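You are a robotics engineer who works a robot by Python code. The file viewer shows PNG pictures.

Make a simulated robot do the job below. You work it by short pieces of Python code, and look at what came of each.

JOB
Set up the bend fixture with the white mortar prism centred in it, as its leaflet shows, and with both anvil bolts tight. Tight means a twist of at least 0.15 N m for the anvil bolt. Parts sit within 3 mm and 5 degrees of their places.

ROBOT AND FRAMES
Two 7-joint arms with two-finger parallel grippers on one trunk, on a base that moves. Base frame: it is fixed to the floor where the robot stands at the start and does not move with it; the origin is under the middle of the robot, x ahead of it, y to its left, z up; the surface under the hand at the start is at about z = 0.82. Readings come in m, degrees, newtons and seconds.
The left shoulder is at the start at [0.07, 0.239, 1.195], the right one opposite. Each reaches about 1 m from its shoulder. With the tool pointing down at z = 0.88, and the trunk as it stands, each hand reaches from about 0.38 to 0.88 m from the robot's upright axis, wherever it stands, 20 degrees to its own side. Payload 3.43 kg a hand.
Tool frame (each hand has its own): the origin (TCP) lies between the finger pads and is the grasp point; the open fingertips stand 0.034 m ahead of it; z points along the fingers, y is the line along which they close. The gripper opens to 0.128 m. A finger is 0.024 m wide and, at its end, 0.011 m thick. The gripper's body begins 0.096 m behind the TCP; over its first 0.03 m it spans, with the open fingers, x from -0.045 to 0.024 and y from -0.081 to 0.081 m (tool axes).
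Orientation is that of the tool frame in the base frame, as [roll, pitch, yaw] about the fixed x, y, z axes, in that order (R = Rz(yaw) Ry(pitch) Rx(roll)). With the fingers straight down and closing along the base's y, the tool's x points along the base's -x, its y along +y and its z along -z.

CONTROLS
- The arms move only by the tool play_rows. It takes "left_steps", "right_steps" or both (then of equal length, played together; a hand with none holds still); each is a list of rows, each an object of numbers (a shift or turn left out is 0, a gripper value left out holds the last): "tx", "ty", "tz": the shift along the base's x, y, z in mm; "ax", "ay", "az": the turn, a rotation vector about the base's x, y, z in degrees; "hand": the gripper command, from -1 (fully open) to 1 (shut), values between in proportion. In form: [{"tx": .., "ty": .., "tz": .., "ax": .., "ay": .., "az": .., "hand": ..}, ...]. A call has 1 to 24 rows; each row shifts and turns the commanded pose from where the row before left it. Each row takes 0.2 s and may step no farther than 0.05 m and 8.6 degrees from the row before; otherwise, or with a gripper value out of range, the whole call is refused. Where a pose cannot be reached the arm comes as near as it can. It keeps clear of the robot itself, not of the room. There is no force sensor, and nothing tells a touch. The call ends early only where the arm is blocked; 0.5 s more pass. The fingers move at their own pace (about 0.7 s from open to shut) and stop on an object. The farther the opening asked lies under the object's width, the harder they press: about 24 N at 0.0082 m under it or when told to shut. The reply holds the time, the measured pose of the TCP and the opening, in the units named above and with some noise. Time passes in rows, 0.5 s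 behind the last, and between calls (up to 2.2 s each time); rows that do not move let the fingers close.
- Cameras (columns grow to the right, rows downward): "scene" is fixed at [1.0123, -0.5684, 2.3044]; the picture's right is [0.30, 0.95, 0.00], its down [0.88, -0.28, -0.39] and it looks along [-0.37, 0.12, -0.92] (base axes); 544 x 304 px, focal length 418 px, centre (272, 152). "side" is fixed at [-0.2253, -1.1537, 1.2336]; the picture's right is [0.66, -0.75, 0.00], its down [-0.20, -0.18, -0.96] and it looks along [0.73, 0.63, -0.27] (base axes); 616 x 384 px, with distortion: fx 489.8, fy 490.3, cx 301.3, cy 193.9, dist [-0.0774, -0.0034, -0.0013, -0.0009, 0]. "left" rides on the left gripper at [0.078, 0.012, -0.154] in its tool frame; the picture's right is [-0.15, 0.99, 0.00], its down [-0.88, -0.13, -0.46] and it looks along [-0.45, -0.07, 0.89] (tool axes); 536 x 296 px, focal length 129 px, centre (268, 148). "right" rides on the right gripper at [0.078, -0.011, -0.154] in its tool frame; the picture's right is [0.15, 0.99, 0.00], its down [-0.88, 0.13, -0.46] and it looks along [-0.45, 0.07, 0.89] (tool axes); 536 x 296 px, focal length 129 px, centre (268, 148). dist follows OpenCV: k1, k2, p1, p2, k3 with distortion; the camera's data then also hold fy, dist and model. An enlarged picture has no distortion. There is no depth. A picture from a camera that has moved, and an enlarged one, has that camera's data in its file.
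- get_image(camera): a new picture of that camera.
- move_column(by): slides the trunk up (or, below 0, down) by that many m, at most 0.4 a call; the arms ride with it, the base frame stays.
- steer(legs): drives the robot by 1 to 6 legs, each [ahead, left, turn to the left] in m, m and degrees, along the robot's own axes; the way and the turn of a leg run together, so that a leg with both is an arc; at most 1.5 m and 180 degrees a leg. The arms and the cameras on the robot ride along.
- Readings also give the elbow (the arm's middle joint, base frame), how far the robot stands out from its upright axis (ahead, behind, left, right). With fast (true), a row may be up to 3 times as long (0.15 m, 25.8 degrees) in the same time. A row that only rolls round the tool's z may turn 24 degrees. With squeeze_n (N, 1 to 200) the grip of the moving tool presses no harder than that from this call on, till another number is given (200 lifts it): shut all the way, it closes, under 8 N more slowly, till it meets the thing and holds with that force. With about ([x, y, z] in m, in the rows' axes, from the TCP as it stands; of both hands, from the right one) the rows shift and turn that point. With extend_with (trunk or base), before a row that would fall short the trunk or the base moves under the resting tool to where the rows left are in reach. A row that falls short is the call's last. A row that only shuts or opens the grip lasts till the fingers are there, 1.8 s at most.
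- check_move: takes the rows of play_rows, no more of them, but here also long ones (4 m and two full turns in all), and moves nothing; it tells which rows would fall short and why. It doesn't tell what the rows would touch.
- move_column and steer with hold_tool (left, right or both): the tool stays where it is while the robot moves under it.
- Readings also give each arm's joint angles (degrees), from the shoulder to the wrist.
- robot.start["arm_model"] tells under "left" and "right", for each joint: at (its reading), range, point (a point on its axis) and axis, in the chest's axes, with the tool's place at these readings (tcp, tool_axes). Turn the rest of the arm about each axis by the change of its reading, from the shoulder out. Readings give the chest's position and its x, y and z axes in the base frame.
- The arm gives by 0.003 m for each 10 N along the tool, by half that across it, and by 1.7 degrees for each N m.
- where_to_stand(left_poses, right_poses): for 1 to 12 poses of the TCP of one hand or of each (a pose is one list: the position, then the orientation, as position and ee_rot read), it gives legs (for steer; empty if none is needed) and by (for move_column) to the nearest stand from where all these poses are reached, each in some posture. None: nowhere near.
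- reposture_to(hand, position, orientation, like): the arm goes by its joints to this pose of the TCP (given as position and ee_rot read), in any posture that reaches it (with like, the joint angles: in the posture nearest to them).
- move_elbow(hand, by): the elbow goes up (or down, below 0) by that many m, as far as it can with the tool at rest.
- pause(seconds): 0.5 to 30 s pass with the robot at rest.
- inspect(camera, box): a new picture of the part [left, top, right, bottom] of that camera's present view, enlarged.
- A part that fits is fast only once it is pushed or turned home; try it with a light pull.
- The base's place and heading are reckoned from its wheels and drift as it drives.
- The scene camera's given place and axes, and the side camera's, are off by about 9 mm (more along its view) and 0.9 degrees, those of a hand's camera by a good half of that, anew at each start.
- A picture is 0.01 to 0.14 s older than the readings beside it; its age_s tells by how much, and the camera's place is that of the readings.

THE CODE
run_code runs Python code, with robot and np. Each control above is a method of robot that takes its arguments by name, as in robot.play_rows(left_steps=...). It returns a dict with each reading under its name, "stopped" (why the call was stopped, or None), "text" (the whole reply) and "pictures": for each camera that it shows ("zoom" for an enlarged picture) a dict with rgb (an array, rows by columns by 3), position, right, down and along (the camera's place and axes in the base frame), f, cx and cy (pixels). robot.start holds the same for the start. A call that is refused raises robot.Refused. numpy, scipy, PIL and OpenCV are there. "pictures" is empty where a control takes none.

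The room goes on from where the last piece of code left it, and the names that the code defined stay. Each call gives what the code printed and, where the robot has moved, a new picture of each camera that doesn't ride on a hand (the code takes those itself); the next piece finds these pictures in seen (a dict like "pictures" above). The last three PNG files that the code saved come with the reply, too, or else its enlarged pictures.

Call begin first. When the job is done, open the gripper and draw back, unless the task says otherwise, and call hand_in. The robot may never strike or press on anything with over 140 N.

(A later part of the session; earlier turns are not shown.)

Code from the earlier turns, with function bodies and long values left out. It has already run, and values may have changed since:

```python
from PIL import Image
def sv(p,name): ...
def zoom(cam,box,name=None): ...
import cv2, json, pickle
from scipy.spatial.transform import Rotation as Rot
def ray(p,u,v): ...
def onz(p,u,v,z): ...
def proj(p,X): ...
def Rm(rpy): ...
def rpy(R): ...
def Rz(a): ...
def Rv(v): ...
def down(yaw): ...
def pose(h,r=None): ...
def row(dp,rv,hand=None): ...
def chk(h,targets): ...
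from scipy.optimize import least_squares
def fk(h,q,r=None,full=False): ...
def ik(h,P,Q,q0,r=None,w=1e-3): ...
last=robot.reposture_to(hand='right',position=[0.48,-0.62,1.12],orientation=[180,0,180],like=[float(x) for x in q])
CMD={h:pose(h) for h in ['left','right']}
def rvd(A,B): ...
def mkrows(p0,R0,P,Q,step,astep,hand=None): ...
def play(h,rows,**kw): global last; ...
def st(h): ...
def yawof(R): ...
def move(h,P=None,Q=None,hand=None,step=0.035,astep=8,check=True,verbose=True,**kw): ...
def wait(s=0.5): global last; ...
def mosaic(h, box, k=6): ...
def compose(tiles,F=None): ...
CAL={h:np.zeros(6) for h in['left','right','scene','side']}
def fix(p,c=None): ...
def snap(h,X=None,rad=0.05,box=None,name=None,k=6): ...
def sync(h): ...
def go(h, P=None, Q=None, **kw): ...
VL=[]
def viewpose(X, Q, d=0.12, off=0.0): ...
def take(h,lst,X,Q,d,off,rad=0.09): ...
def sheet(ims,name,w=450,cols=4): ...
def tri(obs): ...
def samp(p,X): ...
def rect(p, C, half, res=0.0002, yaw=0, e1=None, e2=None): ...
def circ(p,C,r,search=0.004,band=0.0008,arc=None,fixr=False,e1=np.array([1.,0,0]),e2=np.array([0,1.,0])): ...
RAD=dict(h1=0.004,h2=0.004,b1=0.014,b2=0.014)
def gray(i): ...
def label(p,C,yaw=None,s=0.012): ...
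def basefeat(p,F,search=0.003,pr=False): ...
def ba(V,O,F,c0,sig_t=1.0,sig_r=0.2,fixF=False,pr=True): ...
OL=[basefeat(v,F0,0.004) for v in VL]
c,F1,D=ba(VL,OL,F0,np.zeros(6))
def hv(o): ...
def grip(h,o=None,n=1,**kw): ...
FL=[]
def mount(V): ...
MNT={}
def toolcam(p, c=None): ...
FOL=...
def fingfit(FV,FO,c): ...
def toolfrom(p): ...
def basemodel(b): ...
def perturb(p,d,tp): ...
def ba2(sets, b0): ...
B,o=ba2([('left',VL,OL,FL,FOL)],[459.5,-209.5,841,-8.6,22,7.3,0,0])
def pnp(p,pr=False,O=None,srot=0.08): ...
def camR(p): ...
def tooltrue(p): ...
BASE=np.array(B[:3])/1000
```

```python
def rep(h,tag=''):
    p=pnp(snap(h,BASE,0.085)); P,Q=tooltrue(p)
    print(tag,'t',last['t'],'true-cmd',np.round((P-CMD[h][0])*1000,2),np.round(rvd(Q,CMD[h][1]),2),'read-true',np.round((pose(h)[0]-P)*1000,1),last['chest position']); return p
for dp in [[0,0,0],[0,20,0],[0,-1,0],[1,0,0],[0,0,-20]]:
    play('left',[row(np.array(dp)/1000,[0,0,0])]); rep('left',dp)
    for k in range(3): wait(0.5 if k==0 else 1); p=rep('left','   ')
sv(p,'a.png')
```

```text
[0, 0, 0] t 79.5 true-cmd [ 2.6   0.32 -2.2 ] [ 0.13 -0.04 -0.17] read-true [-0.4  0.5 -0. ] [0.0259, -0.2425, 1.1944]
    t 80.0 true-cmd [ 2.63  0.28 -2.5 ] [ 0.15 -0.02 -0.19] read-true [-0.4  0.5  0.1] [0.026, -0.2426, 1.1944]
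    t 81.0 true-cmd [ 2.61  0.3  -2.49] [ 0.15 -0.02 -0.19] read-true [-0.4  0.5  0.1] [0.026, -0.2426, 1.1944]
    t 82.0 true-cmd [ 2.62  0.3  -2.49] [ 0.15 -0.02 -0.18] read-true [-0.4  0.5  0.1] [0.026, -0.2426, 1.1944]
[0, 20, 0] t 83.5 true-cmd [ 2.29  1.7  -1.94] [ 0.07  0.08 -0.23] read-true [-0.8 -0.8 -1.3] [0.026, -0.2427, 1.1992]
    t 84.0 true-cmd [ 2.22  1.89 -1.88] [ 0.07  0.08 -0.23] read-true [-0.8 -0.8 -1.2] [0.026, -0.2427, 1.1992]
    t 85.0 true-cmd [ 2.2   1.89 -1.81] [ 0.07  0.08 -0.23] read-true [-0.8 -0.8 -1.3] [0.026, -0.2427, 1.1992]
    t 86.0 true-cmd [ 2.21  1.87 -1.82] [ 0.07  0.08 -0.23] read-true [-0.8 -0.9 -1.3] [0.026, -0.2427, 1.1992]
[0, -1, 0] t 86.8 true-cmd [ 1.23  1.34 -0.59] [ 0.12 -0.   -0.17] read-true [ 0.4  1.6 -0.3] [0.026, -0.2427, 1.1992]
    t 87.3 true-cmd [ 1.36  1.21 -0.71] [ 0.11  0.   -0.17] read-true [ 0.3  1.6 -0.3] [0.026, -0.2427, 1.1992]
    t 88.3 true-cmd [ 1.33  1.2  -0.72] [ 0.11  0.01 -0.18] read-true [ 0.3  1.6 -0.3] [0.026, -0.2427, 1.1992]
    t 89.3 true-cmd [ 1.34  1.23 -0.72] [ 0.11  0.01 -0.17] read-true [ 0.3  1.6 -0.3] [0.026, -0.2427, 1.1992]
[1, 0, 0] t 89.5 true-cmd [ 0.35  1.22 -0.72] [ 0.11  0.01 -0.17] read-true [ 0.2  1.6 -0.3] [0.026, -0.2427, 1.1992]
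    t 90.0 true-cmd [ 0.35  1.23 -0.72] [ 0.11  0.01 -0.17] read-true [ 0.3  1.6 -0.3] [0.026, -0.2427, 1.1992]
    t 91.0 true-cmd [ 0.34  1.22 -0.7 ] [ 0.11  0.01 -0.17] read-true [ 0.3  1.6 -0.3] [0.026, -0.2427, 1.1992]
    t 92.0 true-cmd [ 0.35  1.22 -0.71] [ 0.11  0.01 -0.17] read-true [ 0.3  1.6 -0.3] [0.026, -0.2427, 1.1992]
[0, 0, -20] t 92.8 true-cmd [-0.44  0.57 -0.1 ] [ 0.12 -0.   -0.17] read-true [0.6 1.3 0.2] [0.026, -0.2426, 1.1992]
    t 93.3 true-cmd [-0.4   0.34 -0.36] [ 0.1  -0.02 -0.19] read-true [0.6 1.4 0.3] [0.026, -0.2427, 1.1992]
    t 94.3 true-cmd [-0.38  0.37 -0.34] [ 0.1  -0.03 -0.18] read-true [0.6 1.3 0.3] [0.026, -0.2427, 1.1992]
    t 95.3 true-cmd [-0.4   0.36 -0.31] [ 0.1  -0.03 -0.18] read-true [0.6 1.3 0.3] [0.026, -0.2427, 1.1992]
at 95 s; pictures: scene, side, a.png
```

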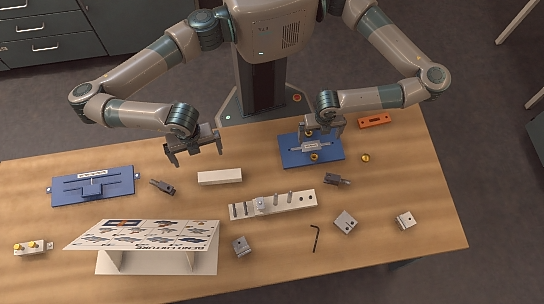

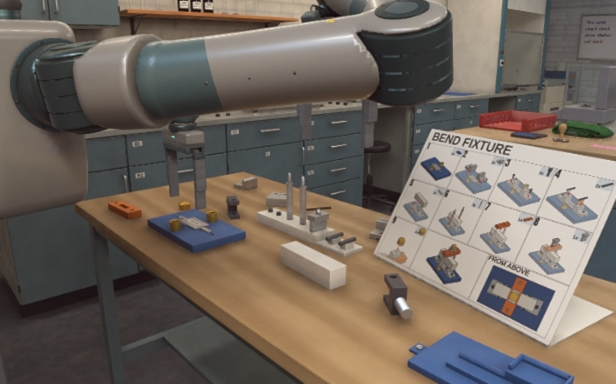

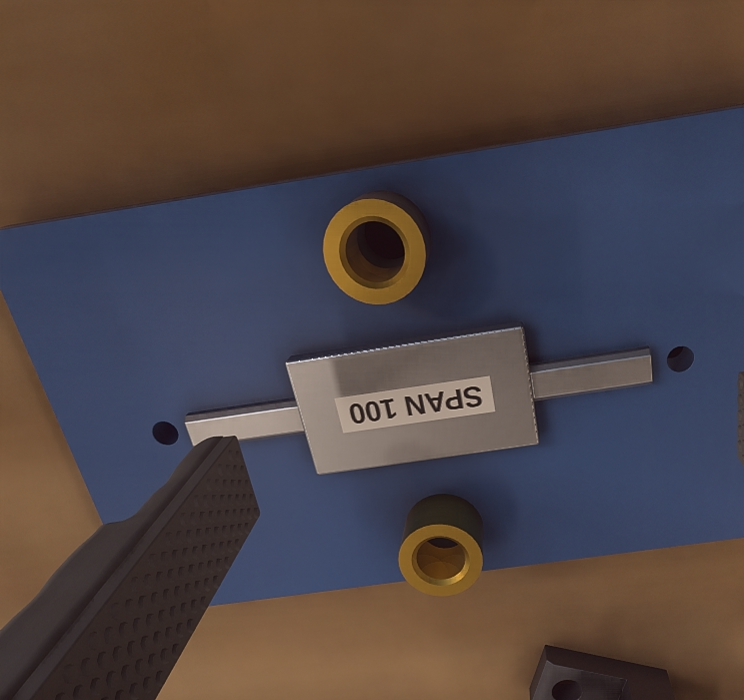

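```python
def rows_mm(*L): return [dict(tx=float(a[0]),ty=float(a[1]),tz=float(a[2])) for a in L]
play('left',rows_mm([0,-19,20])); rep('left','start')
for k in range(3):
    play('left',rows_mm([0,0,6],[0,0,0],[0,0,-2],[0,0,-2],[0,0,-2])); rep('left','updown')
for d in [[.5,0],[.5,0],[0,.5],[0,.5]]:
    play('left',rows_mm([d[0],d[1],6],[0,0,0],[0,0,-2],[0,0,-2],[0,0,-2])); rep('left',d)
for k in range(4):
    play('left',rows_mm(*[[0,0,-1]]*5)); rep('left','down5')
for k in range(4):
    play('left',rows_mm(*[[.25,0,0]]*2+[[0,0,0]]*3)); p=rep('left','x.5')
sv(p,'a.png')
```

```text
start t 96.1 true-cmd [ 1.26 -0.5   0.48] [ 0.21 -0.06 -0.22] read-true [ 0.1  1.1 -0.3] [0.026, -0.2431, 1.1992]
updown t 97.5 true-cmd [ 1.12 -0.    0.33] [ 0.18 -0.04 -0.19] read-true [ 0.2  0.8 -0.4] [0.026, -0.2428, 1.1992]
updown t 98.8 true-cmd [ 1.04  0.15 -0.02] [ 0.18 -0.05 -0.19] read-true [ 0.1  0.9 -0.3] [0.026, -0.2428, 1.1992]
updown t 100.2 true-cmd [ 0.96  0.64 -1.35] [ 0.13  0.03 -0.21] read-true [0.7 1.1 0.7] [0.026, -0.2428, 1.1992]
[0.5, 0] t 101.6 true-cmd [0.25 0.97 0.03] [ 0.13  0.01 -0.16] read-true [1.5 0.9 0.4] [0.026, -0.2428, 1.1992]
[0.5, 0] t 103.0 true-cmd [-0.52  0.45  0.16] [ 0.13  0.   -0.19] read-true [1.5 0.9 0.4] [0.026, -0.2428, 1.1992]
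[0, 0.5] t 104.6 true-cmd [ 0.1   0.86 -0.96] [ 0.17 -0.09 -0.18] read-true [1.2 0.1 0.2] [0.0259, -0.2428, 1.1992]
[0, 0.5] t 106.0 true-cmd [-0.77  0.41 -1.14] [ 0.16 -0.02 -0.17] read-true [-0.   0.2 -0.3] [0.026, -0.2428, 1.1992]
down5 t 107.4 true-cmd [ 0.12  0.75 -1.54] [ 0.07  0.06 -0.22] read-true [0.3 0.5 0.3] [0.026, -0.2428, 1.1992]
down5 t 108.9 true-cmd [ 1.35  0.6  -1.43] [ 0.13 -0.02 -0.16] read-true [1.2 0.2 0. ] [0.0255, -0.243, 1.1967]
down5 t 110.2 true-cmd [ 0.95  0.43 -1.18] [ 0.16 -0.01 -0.17] read-true [ 0.2 -0.2  0.6] [0.0256, -0.2431, 1.1967]
down5 t 111.5 true-cmd [ 0.94  0.8  -0.92] [ 0.14 -0.03 -0.18] read-true [ 0.8 -0.6  0.5] [0.0256, -0.2431, 1.1967]
x.5 t 112.5 true-cmd [ 0.41  0.86 -0.95] [ 0.13 -0.03 -0.18] read-true [ 0.8 -0.7  0.5] [0.0256, -0.2431, 1.1967]
x.5 t 113.6 true-cmd [ 0.33  1.16 -1.78] [ 0.19 -0.04 -0.17] read-true [1.1 0.3 0.6] [0.0256, -0.2431, 1.1967]
x.5 t 114.7 true-cmd [-0.08  1.35 -1.59] [ 0.19 -0.04 -0.18] read-true [1.2 0.4 0.6] [0.0256, -0.2431, 1.1967]
x.5 t 116.1 true-cmd [-0.23  0.57 -1.04] [ 0.14  0.02 -0.19] read-true [0.7 0.5 0.5] [0.0256, -0.2431, 1.1967]
at 116 s; pictures: scene, side, a.png
```

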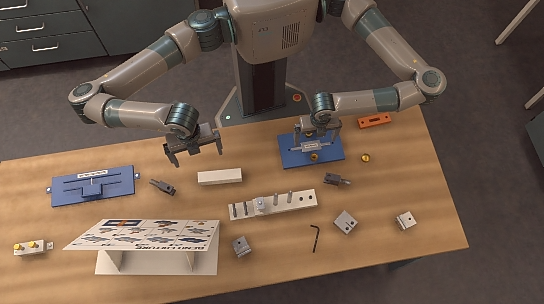

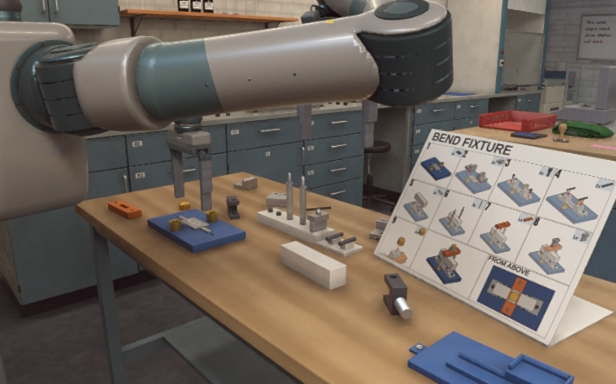

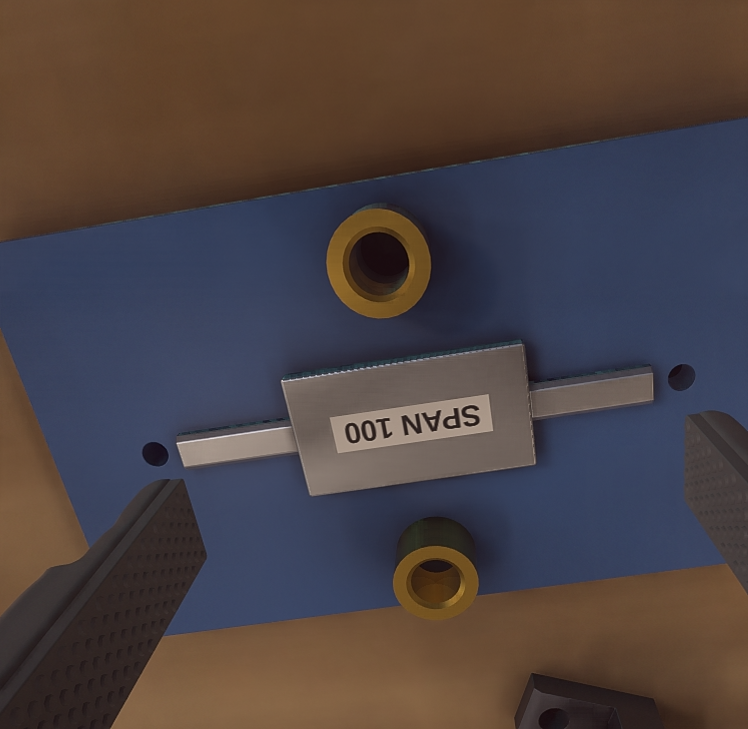

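```python
CMD['left']=(CMD['left'][0]+np.array([.0009,.0007,-.0009]),Rv([0.14,-0.03,-0.18])@CMD['left'][1])
def blend(h,g=0.2):
    p,R=pose(h); c,Q=CMD[h]; CMD[h]=(c+g*(p-c),Rv(g*rvd(R,Q))@Q)
def go(h,P=None,Q=None,g=0.2,**kw):
    move(h,P,Q,**kw); blend(h,g)
go('left',CMD['left'][0]+[0,0,0.07])
go('left',[0.78,0.015,0.95],down(0))
wait(0.5)
AA=np.array([0.835,0.015,0.83])
a=snap('left',AA,0.06,name='a.png')
sync('right')
go('right',[0.47,-0.45,1.06],down(0),g=0.5)
VR=[]
def take(h,lst,X,Q,d,off,rad=0.09):
    go(h,viewpose(X,Q,d,off),Q,g=0.3); wait(0.5); lst.append(snap(h,X,rad))
go('right',[0.47,-0.22,1.04],down(0),g=0.3)
take('right',VR,BASE,down(-8),0.11,0.01); sv(VR[-1],'b.png')
```

```text
left pos [ 0.4647 -0.2042  1.0001] yaw -9.2 tilt [0.02 0.1 ] err mm [-0.9 -1.6  2. ] deg [-0.04  0.01 -0.02] open 0.1279 q [ 93  23 -87 125 -86  92 -87]
left pos [0.783  0.0155 0.9487] yaw 0.4 tilt [ 0.1 -0.2] err mm [ 3.   0.5 -1.3] deg [-0.2 -0.1  0.4] open 0.1279 q [  90   29  -90   64  -90   90 -145]
right pos [ 0.4695 -0.4528  1.0621] yaw -0.1 tilt [ 0.3 -0. ] err mm [-0.5 -2.8  2.1] deg [-0.  -0.3 -0.1] open 0.1279 q [ 96  48 -79 131 103 -99  84]
right pos [ 0.4678 -0.2211  1.0381] yaw 0.4 tilt [0.2 0. ] err mm [-2.2 -1.1 -1.9] deg [ 0.  -0.2  0.4] open 0.1279 q [ 95  14 -83 118  98 -95 104]
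right pos [ 0.4707 -0.2094  0.9527] yaw -7.8 tilt [-0.15 -0.38] err mm [1.2 1.4 1. ] deg [-0.38  0.15  0.2 ] open 0.1279 q [ 89  13 -90 117  89 -90 112]
at 127 s; pictures: scene, side, a.png, b.png
```

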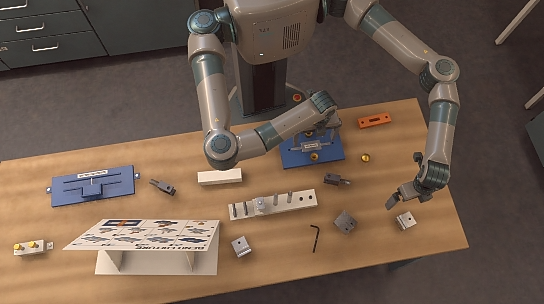

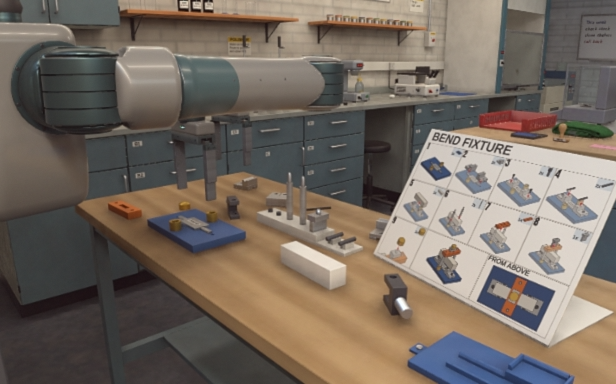

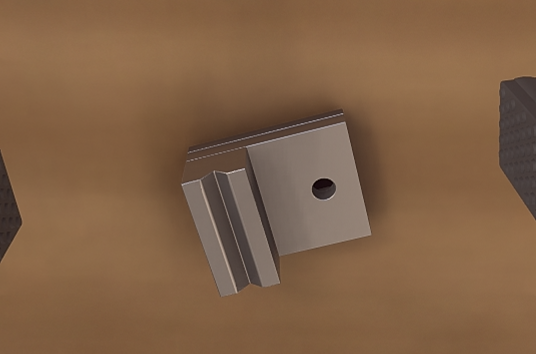

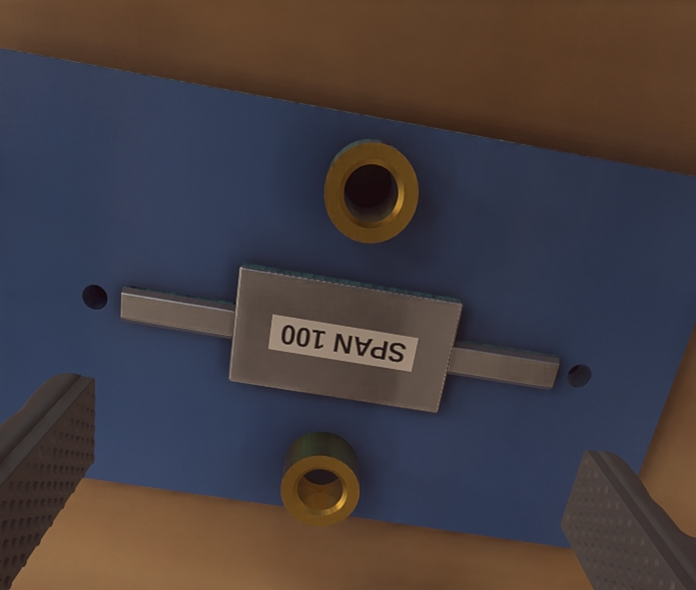

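```python
for Q,d,off in [(down(-55),0.11,0.02),(down(40),0.11,0.02),(down(90),0.11,0.02),(down(135),0.11,0.02),(down(175),0.11,0.02),(down(90),0.13,0.03),(Rv([0,-18,0])@down(0),0.12,0.02),(Rv([0,20,0])@down(0),0.12,0.02),(Rv([22,0,0])@down(0),0.13,0.02),(Rv([-12,0,0])@down(0),0.13,0.02)]:
    try: take('right',VR,BASE,Q,d,off)
    except RuntimeError as e: print(e)
go('right',[0.425,-0.205,0.95],down(-9))
FR=[]
for o in [0.128,0.08,0.03]:
    grip('right',o); wait(0.5)
    FR.append(snap('right',box=[268-o*430-22,115,268+o*430+22,175]))
def show(p,name,k=2,gain=1.6):
    im=p['rgb'] if isinstance(p,dict) else p
    Image.fromarray(cv2.resize(np.clip(im*float(gain),0,255).astype(np.uint8),None,fx=k,fy=k,interpolation=cv2.INTER_CUBIC)).save(name)
for i,n in enumerate('abc'): show(FR[i],n+'.png')
```

```text
right pos [ 0.4711 -0.2255  0.9516] yaw -55.0 tilt [ 0.39 -0.21] err mm [-0.   0.2 -0.1] deg [-0.21 -0.39  0.  ] open 0.1279 q [ 89  15 -90 119  88 -91 159]
right pos [ 0.4742 -0.1954  0.9495] yaw 40.0 tilt [-0.14  0.01] err mm [-0.8  1.1 -2.2] deg [ 0.01  0.14 -0.  ] open 0.1279 q [ 90  11 -91 115  90 -89  64]
right pos [ 0.4592 -0.1922  0.9504] yaw 89.8 tilt [-0.3 -0.1] err mm [-0.4 -2.8 -1.3] deg [-0.1  0.3 -0.2] open 0.1279 q [ 90  10 -90 117  90 -90  17]
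right pos [ 0.4474 -0.1945  0.9529] yaw 135.2 tilt [-0.28 -0.  ] err mm [1.9 0.7 1.2] deg [-0.    0.28  0.2 ] open 0.1279 q [ 90  10 -91 119  90 -90 -26]
right pos [ 0.439  -0.207   0.9513] yaw 175.1 tilt [-0.21 -0.08] err mm [-0.7  0.6 -0.4] deg [-0.08  0.21  0.1 ] open 0.1279 q [ 90  12 -91 122  89 -90 -65]
right pos [ 0.4584 -0.1778  0.9714] yaw 90.0 tilt [ 0.2 -0.1] err mm [-1.2  1.6 -0.3] deg [-0.1 -0.2  0. ] open 0.1279 q [ 90   8 -90 115  90 -90  17]
right pos [ 0.4409 -0.208   0.9616] yaw 0.2 tilt [17.61 -0.24] err mm [-0.7  1.4 -0.4] deg [-0.29  0.1   0.11] open 0.1279 q [ 90   8 -93 131  73 -98 122]
right pos [ 0.5194 -0.2114  0.9506] yaw 0.2 tilt [-19.78   0.03] err mm [-0.1 -2.   2.9] deg [0.09 0.2  0.17] open 0.1279 q [ 83  12 -85  94 104 -97  84]
right pos [ 0.4791 -0.2589  0.9611] yaw -0.2 tilt [ 0.17 21.46] err mm [-0.5 -0.8 -1.2] deg [-0.  -0.1 -0.2] open 0.1279 q [ 80  32 -80 127  84 -77  94]
right pos [ 0.4785 -0.1833  0.9687] yaw -0.2 tilt [  0.15 -12.3 ] err mm [-1.1 -1.  -0.2] deg [-0.4 -0.2 -0.2] open 0.1279 q [ 93   2 -92 106  95 -99 104]
right pos [ 0.4245 -0.2038  0.9478] yaw -9.1 tilt [0.02 0.1 ] err mm [-0.5  1.2 -2.2] deg [ 0.1  -0.02 -0.1 ] open 0.1279 q [ 88  11 -90 123  88 -91 122]
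right opening 0.1279
right opening 0.0798
right opening 0.0302
at 157 s; pictures: scene, side, a.png, b.png, c.png
```

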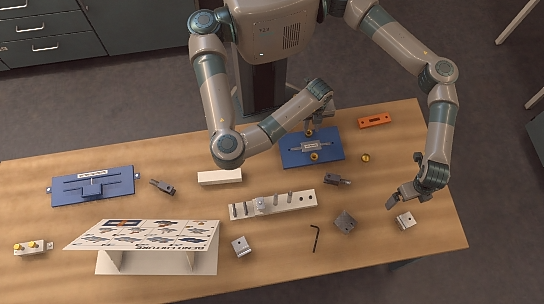

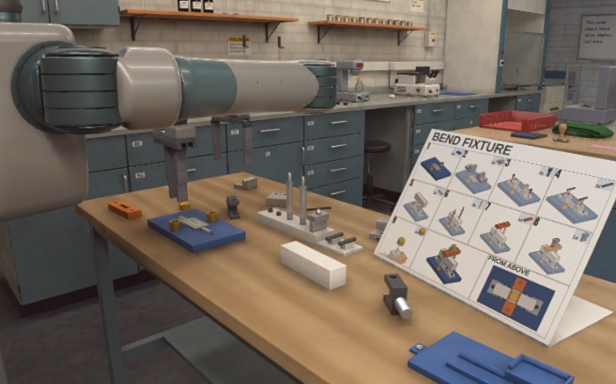

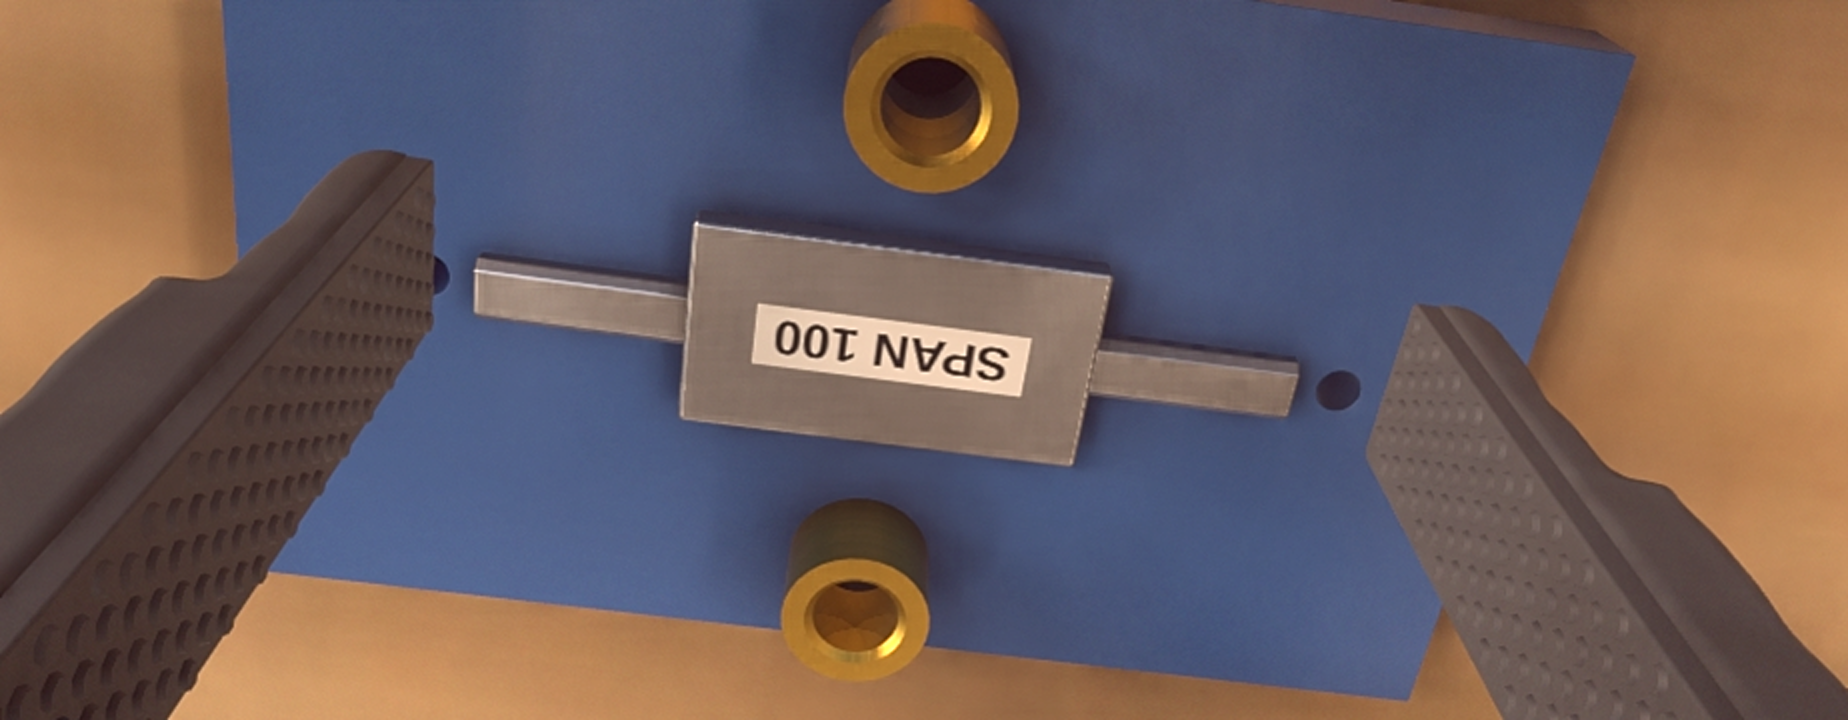

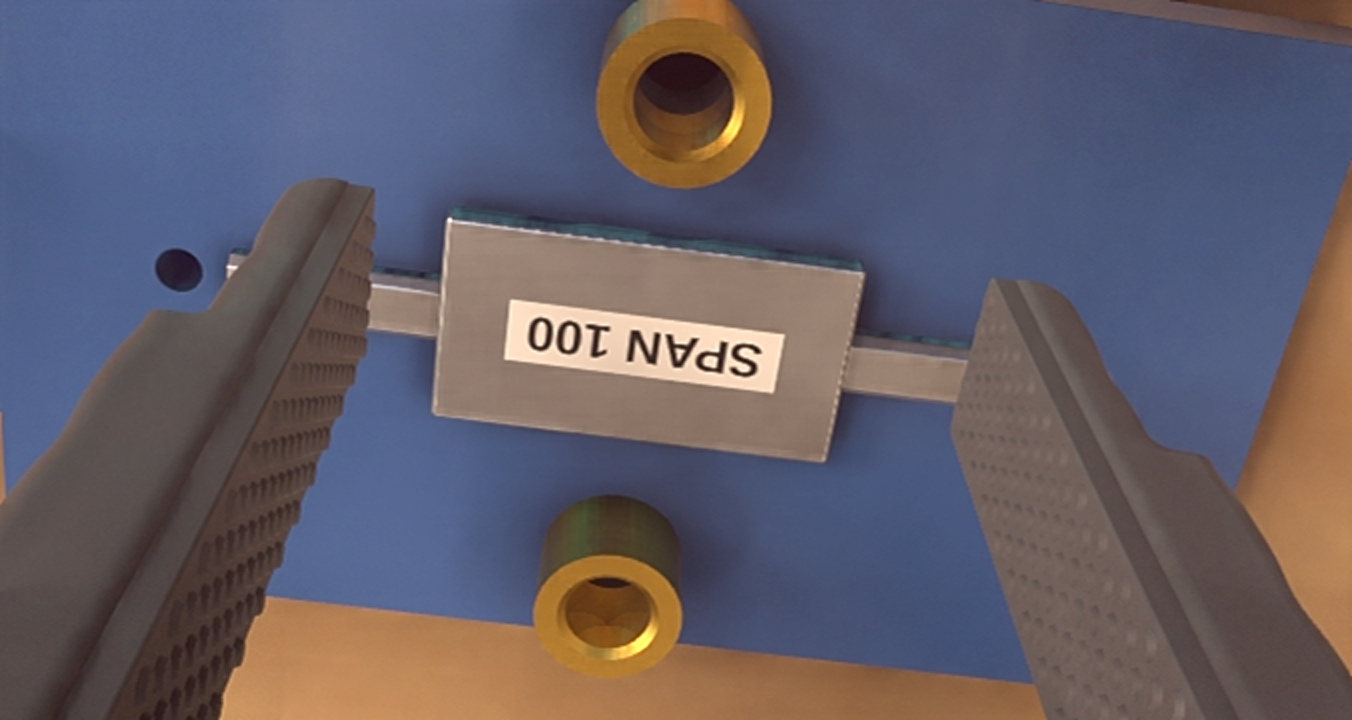

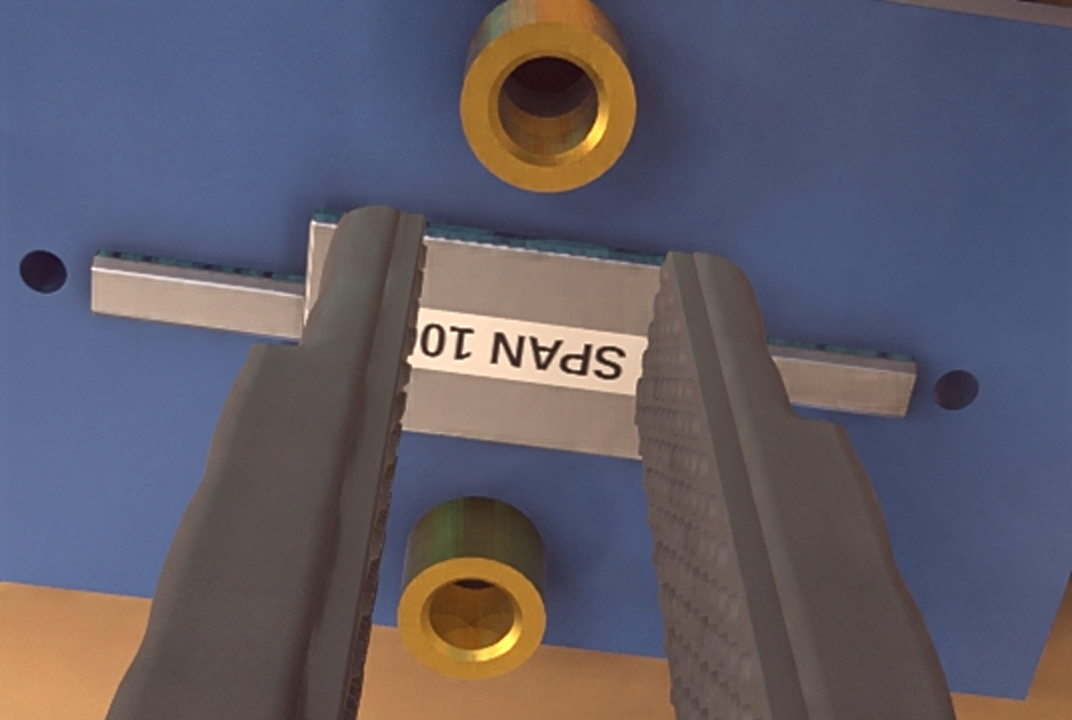

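```python
FOR=[(0,'n',-1,433,161),(0,'n',1,1420,305),(0,'f',-1,432,321),(0,'f',1,1366,453),(1,'n',-1,374,189),(1,'n',1,992,279),(1,'f',1,950,430),(2,'n',-1,424,216),(2,'n',1,667,251)]
m=mount(VR+FR); print(m); MNT['right']=(np.array([0.0781,-0.0114,-0.1539]),m[1])
F=basemodel(B); OR=[basefeat(v,F,0.003) for v in VR]; print([len(o) for o in OR])
B,o=ba2([('left',VL,OL,FL,FOL),('right',VR,OR,FR,FOR)],B); CAL.update(o); BASE=np.array(B[:3])/1000; YB=B[3]
fingfit(FL,FOL,CAL['left']); fingfit(FR,FOR,CAL['right'])
VLp=[pnp(fix(v),O=o) for v,o in zip(VL,OL)]; VRp=[pnp(fix(v),O=o) for v,o in zip(VR,OR)]
def grid(im,half,res,step=0.01,k=1):
    hx,hy=(half,half) if np.isscalar(half) else half
    im=np.ascontiguousarray(im); H,W=im.shape[:2]; ov=im.copy()
    for a in np.arange(-int(hx/step),int(hx/step)+1):
        x=int(round((W-1)/2+a*step/res)); cv2.line(ov,(x,0),(x,H),(0,255,0),1); cv2.putText(im,'%d'%round(a*step*1000),(x+2,12),0,0.4,(255,255,0),1)
    for a in np.arange(-int(hy/step),int(hy/step)+1):
        y=int(round((H-1)/2+a*step/res)); cv2.line(ov,(0,y),(W,y),(0,255,0),1); cv2.putText(im,'%d'%round(a*step*1000),(2,y-2),0,0.4,(255,255,0),1)
    return cv2.addWeighted(im,0.8,ov,0.2,0)
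def br(im,g=1.5): return np.clip(im*g,0,255).astype(np.uint8)
Image.fromarray(np.vstack([grid(br(rect(v,BASE+[0,0,z],(0.1,0.03),0.000125,YB)),(0.1,0.03),0.000125) for v,z in[(VLp[8],0.0074),(VLp[7],0.005),(VLp[3],0.005)]])).save('a.png')
```

```text
(array([ 0.0782, -0.0111, -0.1534]), array([[ 0.1462, -0.8806, -0.4508],
       [ 0.9893,  0.1304,  0.0662],
       [ 0.0005, -0.4556,  0.8902]]), array([0.001 , 0.0011, 0.0013]))
[5, 5, 5, 5, 5, 5, 5, 5, 5, 5, 5]
base [ 459.6405 -209.1007  841.641    -8.3773   22.1134    7.4295    0.3196   -0.8625   11.4632    1.3309] rms 0.421808492436877
left [ 0.6965 -2.1165 -1.783  -0.2399  0.2624 -0.6121]
[[ 0.56 -0.23 -0.15 -0.01 -0.02 -0.01]
 [ 1.2  -0.94  0.48 -0.01 -0.06 -0.  ]
 [ 1.01  0.41 -0.16  0.03 -0.04 -0.06]
 [-0.66  0.23  0.44  0.03  0.04  0.02]
 [-0.35  0.03 -0.71 -0.    0.02  0.01]
 [ 0.61  0.64 -0.22  0.06 -0.03  0.02]
 [-0.19  0.06 -0.1   0.01  0.02  0.01]
 [-0.25  0.38 -0.15 -0.    0.02  0.02]
 [-1.04  0.3   0.37  0.02  0.06  0.02]
 [-0.68  0.46 -0.1   0.    0.04 -0.04]
 [ 0.05  0.65  0.08  0.04 -0.    0.  ]]
right [-1.1951 -4.7231 -6.2618 -0.1075  0.3837 -0.2322]
[[ 0.23 -0.05  0.26  0.01 -0.01 -0.02]
 [-0.03 -0.09 -0.62  0.01  0.01  0.03]
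 [-0.62 -0.3   0.05 -0.01  0.03  0.02]
 [-0.53 -1.03 -0.42 -0.05  0.02  0.01]
 [ 0.11 -0.16 -0.36  0.   -0.02  0.07]
 [-0.24 -0.28  0.01  0.    0.01 -0.06]
 [ 0.18 -0.03  0.21  0.02 -0.01 -0.04]
 [-0.49 -1.42  0.23 -0.03  0.02 -0.07]
 [ 0.13  0.72  0.21  0.06 -0.01  0.02]
 [ 0.33 -0.4  -0.09 -0.01 -0.02  0.01]
 [ 0.91  0.53  0.72  0.04 -0.07 -0.02]]
xn,xf,y0,zn,e,zf [ 11.7249 -10.8691   0.0472  33.3518   1.1095  33.8356] [-0.   0.6  0.5 -1.   0.  -1.9  0.2  3.3  0.2  0.5 -1.  -0.5 -0.7 -1.5  0.3  0.3  0.5  0.1]
xn,xf,y0,zn,e,zf [ 12.6668 -10.6773  -0.1188  31.2457   0.7973  32.3019] [-0.9  0.4 -1.2 -0.8 -0.2  1.6 -0.  -0.9 -0.3  0.1  0.6 -0.4  0.3 -0.8  1.1  0.4  0.6  0.3]
at 157 s; pictures: a.png
```

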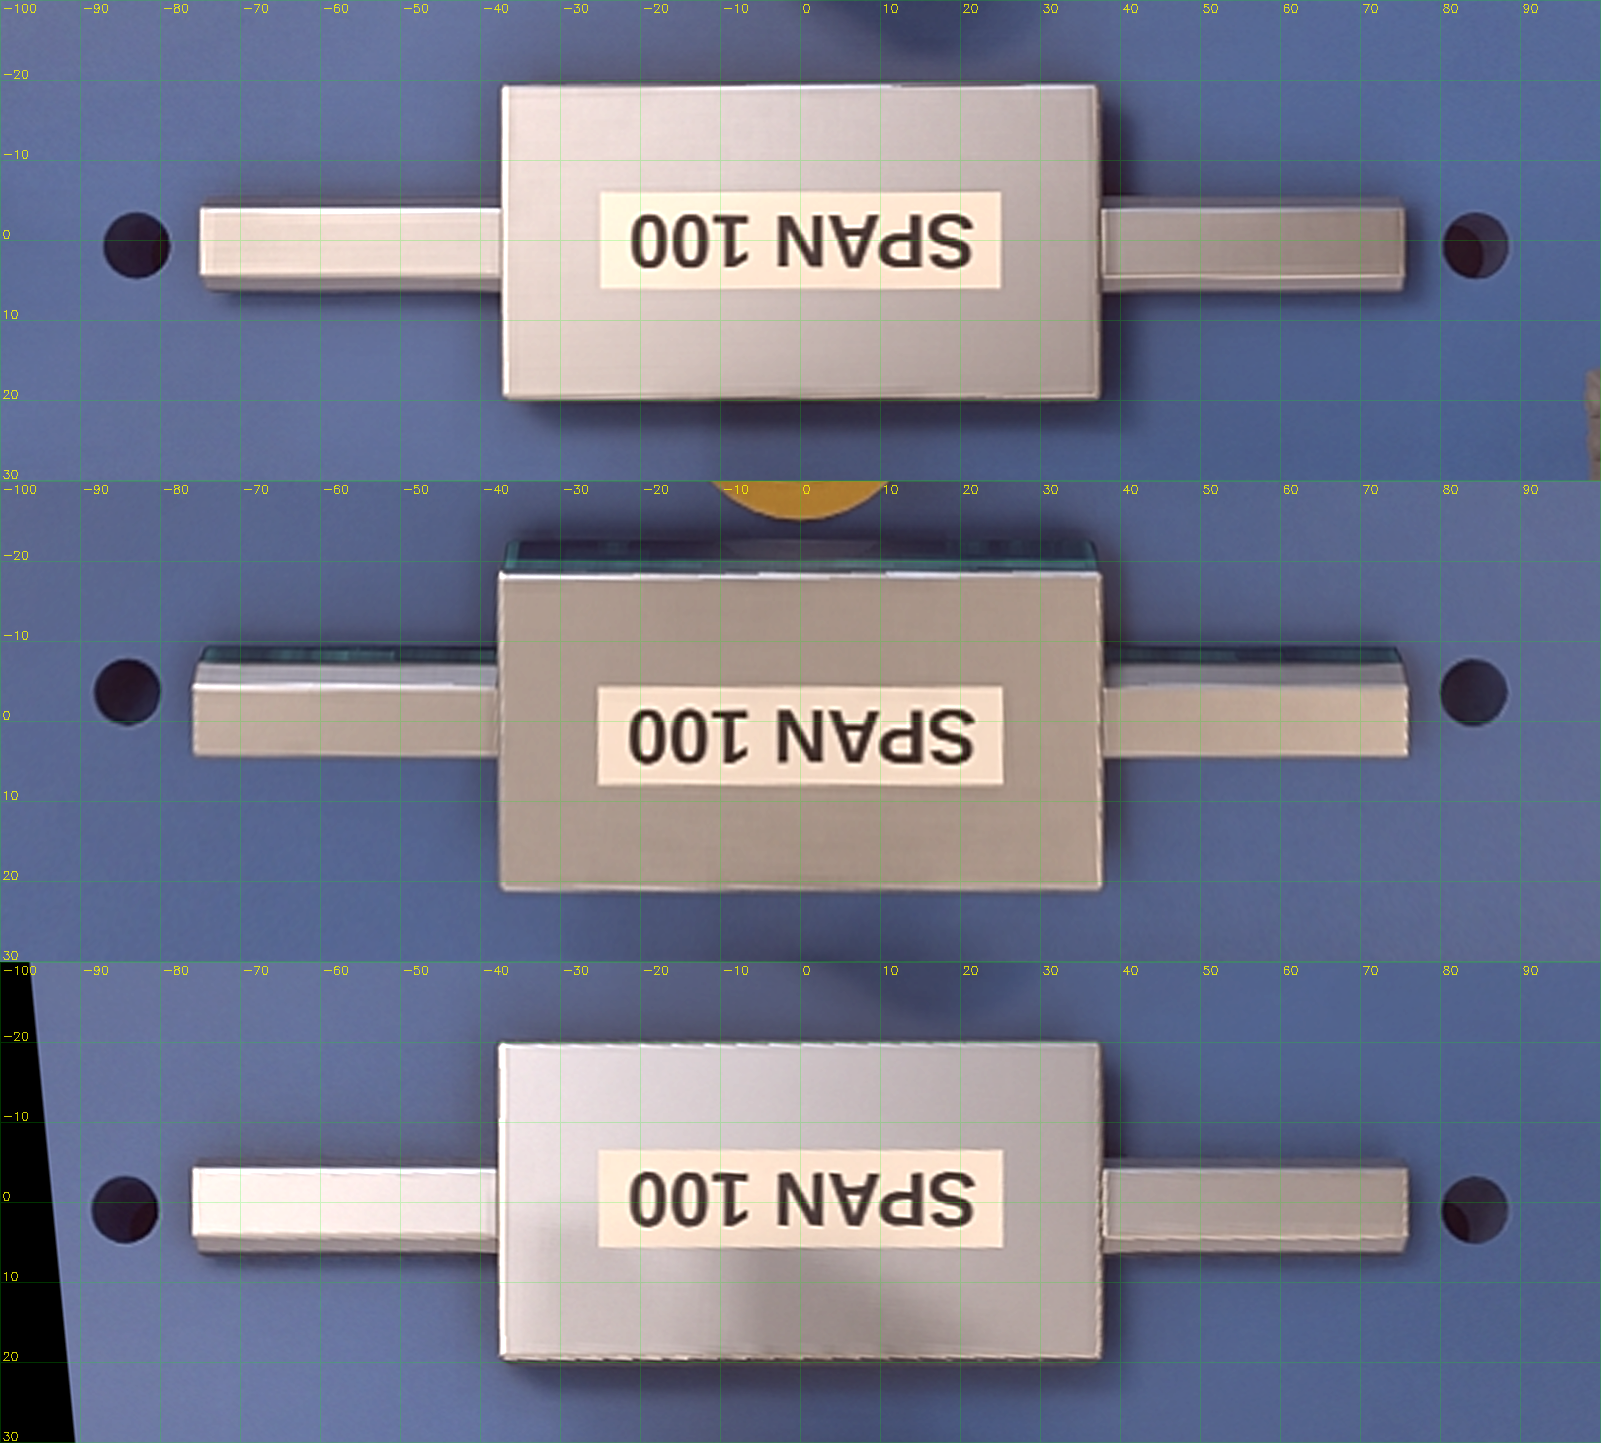

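```python
grip('right',0.128)
go('right',[0.45,-0.30,1.06],down(0))
a=fix(a); AA=onz(a,275,200,0.835); print(AA)
VA=[a]
for Q,d,off in [(down(30),0.085,0.0),(down(115),0.085,0.0),(down(205),0.085,0.0),(Rv([0,-25,0])@down(0),0.085,0.0)]:
    try: take('left',VA,AA,Q,d,off,0.05)
    except RuntimeError as e: print(e)
ims=[br(cv2.resize(v['rgb'],None,fx=1.5,fy=1.5,interpolation=cv2.INTER_CUBIC)) for v in VA[1:]]
print([i.shape for i in ims]); sheet(ims,'a.png',804,2)
```

```text
right opening 0.1279
right pos [ 0.4489 -0.2984  1.0593] yaw 0.1 tilt [-0.1 -0. ] err mm [-1.1  1.6 -0.7] deg [-0.   0.1  0.1] open 0.1279 q [ 98  25 -80 127 103 -96 103]
[0.8377 0.0143 0.835 ]
left pos [0.8383 0.0152 0.9182] yaw 29.9 tilt [ 0.06 -0.31] err mm [ 0.6  0.9 -1.8] deg [-0.31 -0.06 -0.1 ] open 0.1279 q [  86   19  -87   40  -94   88 -129]
left pos [0.8376 0.0142 0.9186] yaw 115.3 tilt [-0.09  0.18] err mm [-0.1 -0.1 -1.4] deg [0.18 0.08 0.3 ] open 0.1279 q [ 86  19 -86  40 -95  89 -44]
left pos [0.838  0.0166 0.92  ] yaw -155.0 tilt [-0.4  -0.08] err mm [0.3 2.3 0. ] deg [-0.08  0.4  -0.  ] open 0.1279 q [ 86  18 -85  39 -95  89  45]
left hand would fall short: row 1 (row 1: joint 5, 7 at its end (1 is at the shoulder); short by 0.003 m and 16.0 degrees; another posture of the arm reaches the last pose; with extend_with the robot looks for a place from which the rows are in reach)
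[(636, 802, 3), (609, 802, 3), (609, 804, 3)]
at 169 s; pictures: scene, side, a.png
```

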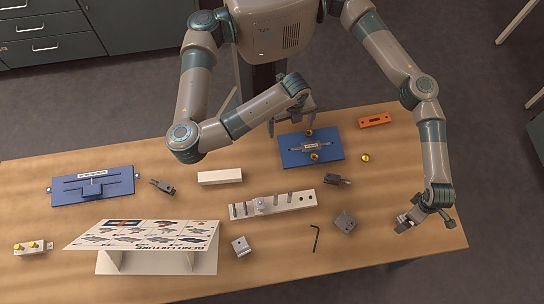

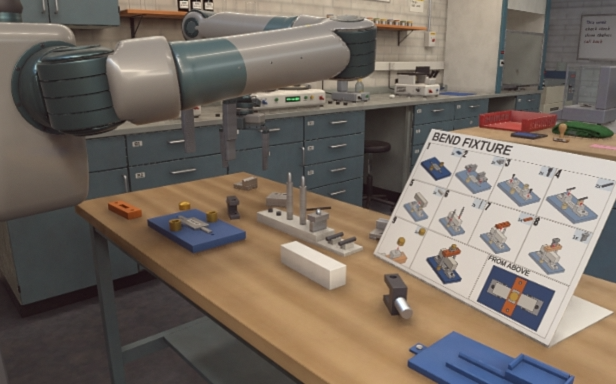

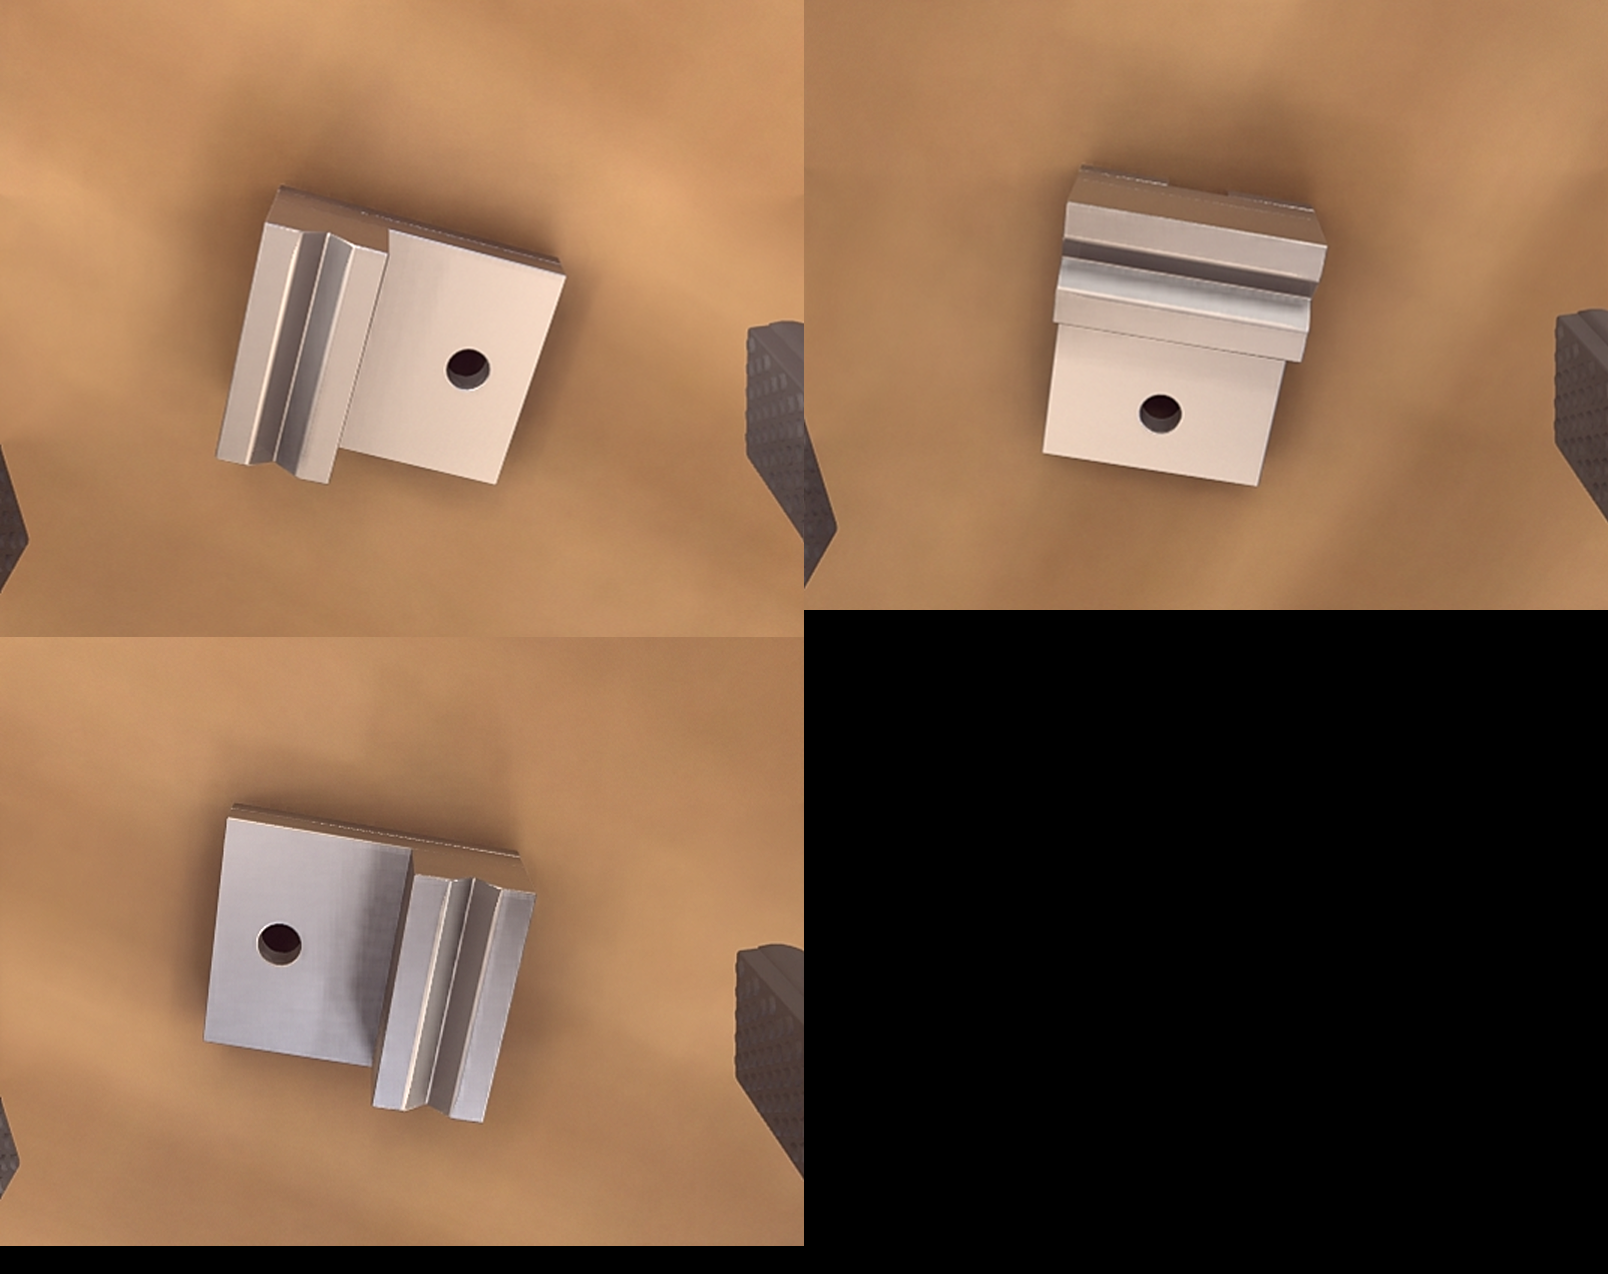

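```python
def sp(i,u,v):
    ox,oy=[(0,0),(804,0),(0,637)][i]; s=804/VA[i+1]['rgb'].shape[1]
    return (VA[i+1],(u-ox+.5)/s-.5,(v-oy+.5)/s-.5)
obs=dict(tin=[(266,224),(1327,245),(483,1122)],ton=[(387,253),(1302,362),(373,1106)],tif=[(217,458),(1068,203),(535,893)],tof=[(329,484),(1054,321),(415,875)],fn=[(565,275),(1257,486),(205,1041)],ff=[(496,484),(1044,453),(228,818)],hole=[(468,369),(1160,413),(279,944)],vn=[(329,233),(1313,297),(428,1103)],vf=[(275,461),(1064,257),(474,878)])
PA={}
for k,o in obs.items():
    PA[k],e=tri([sp(i,*uv) for i,uv in enumerate(o)]); print(k,PA[k],e)
u=(PA['fn']+PA['ff']-PA['tin']-PA['tif']); u[2]=0; u/=np.linalg.norm(u); w=np.cross(u,[0,0,1]); print('yaw',np.degrees(np.arctan2(-u[0],u[1])))
for k in PA: d=PA[k]-PA['hole']; print(k,np.round(np.array([d@w,d@u,d[2]])*1000,1))
zoom('side',[225,168,270,196],'a.png')
```

```text
tin [ 0.8176 -0.016   0.8529] [array([-0.8, -0.7]), array([-0.8,  0.4]), array([-0.3,  0.2])]
ton [0.8142 0.0072 0.853 ] [array([ 0.2, -0. ]), array([-0.6, -0.7]), array([-0.4,  0.7])]
tif [ 0.8668 -0.009   0.8527] [array([ 0.2, -0.3]), array([-0.7, -0.2]), array([-0.1,  0.5])]
tof [0.8634 0.0142 0.853 ] [array([-0.6, -0.5]), array([-0.5,  0.4]), array([-0.3,  0.1])]
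fn [0.8093 0.045  0.8335] [array([-0.2,  0.5]), array([ 0.2, -0.7]), array([-0.8,  0.3])]
ff [0.8582 0.0518 0.8334] [array([-0.1, -0.2]), array([-0.6, -0.4]), array([-0.6,  0.6])]
hole [0.8357 0.0349 0.8328] [array([-0. , -0.1]), array([-0.1,  0.1]), array([0., 0.])]
vn [ 0.8159 -0.0044  0.848 ] [array([-0.9, -0.9]), array([-1.5, -0.1]), array([-0.9,  0.8])]
vf [0.865  0.0025 0.8482] [array([-0.2, -0.3]), array([-0.7, -0.2]), array([-0.4,  0.4])]
yaw 7.863391958755535
tin [-24.9 -48.   20.1]
ton [-25.2 -24.4  20.2]
tif [ 24.7 -47.7  19.9]
tof [ 24.6 -24.3  20.2]
fn [-24.8  13.6   0.7]
ff [24.6 13.7  0.6]
hole [0. 0. 0.]
vn [-25.  -36.2  15.1]
vf [ 24.5 -36.1  15.4]
at 169 s; pictures: a.png
```

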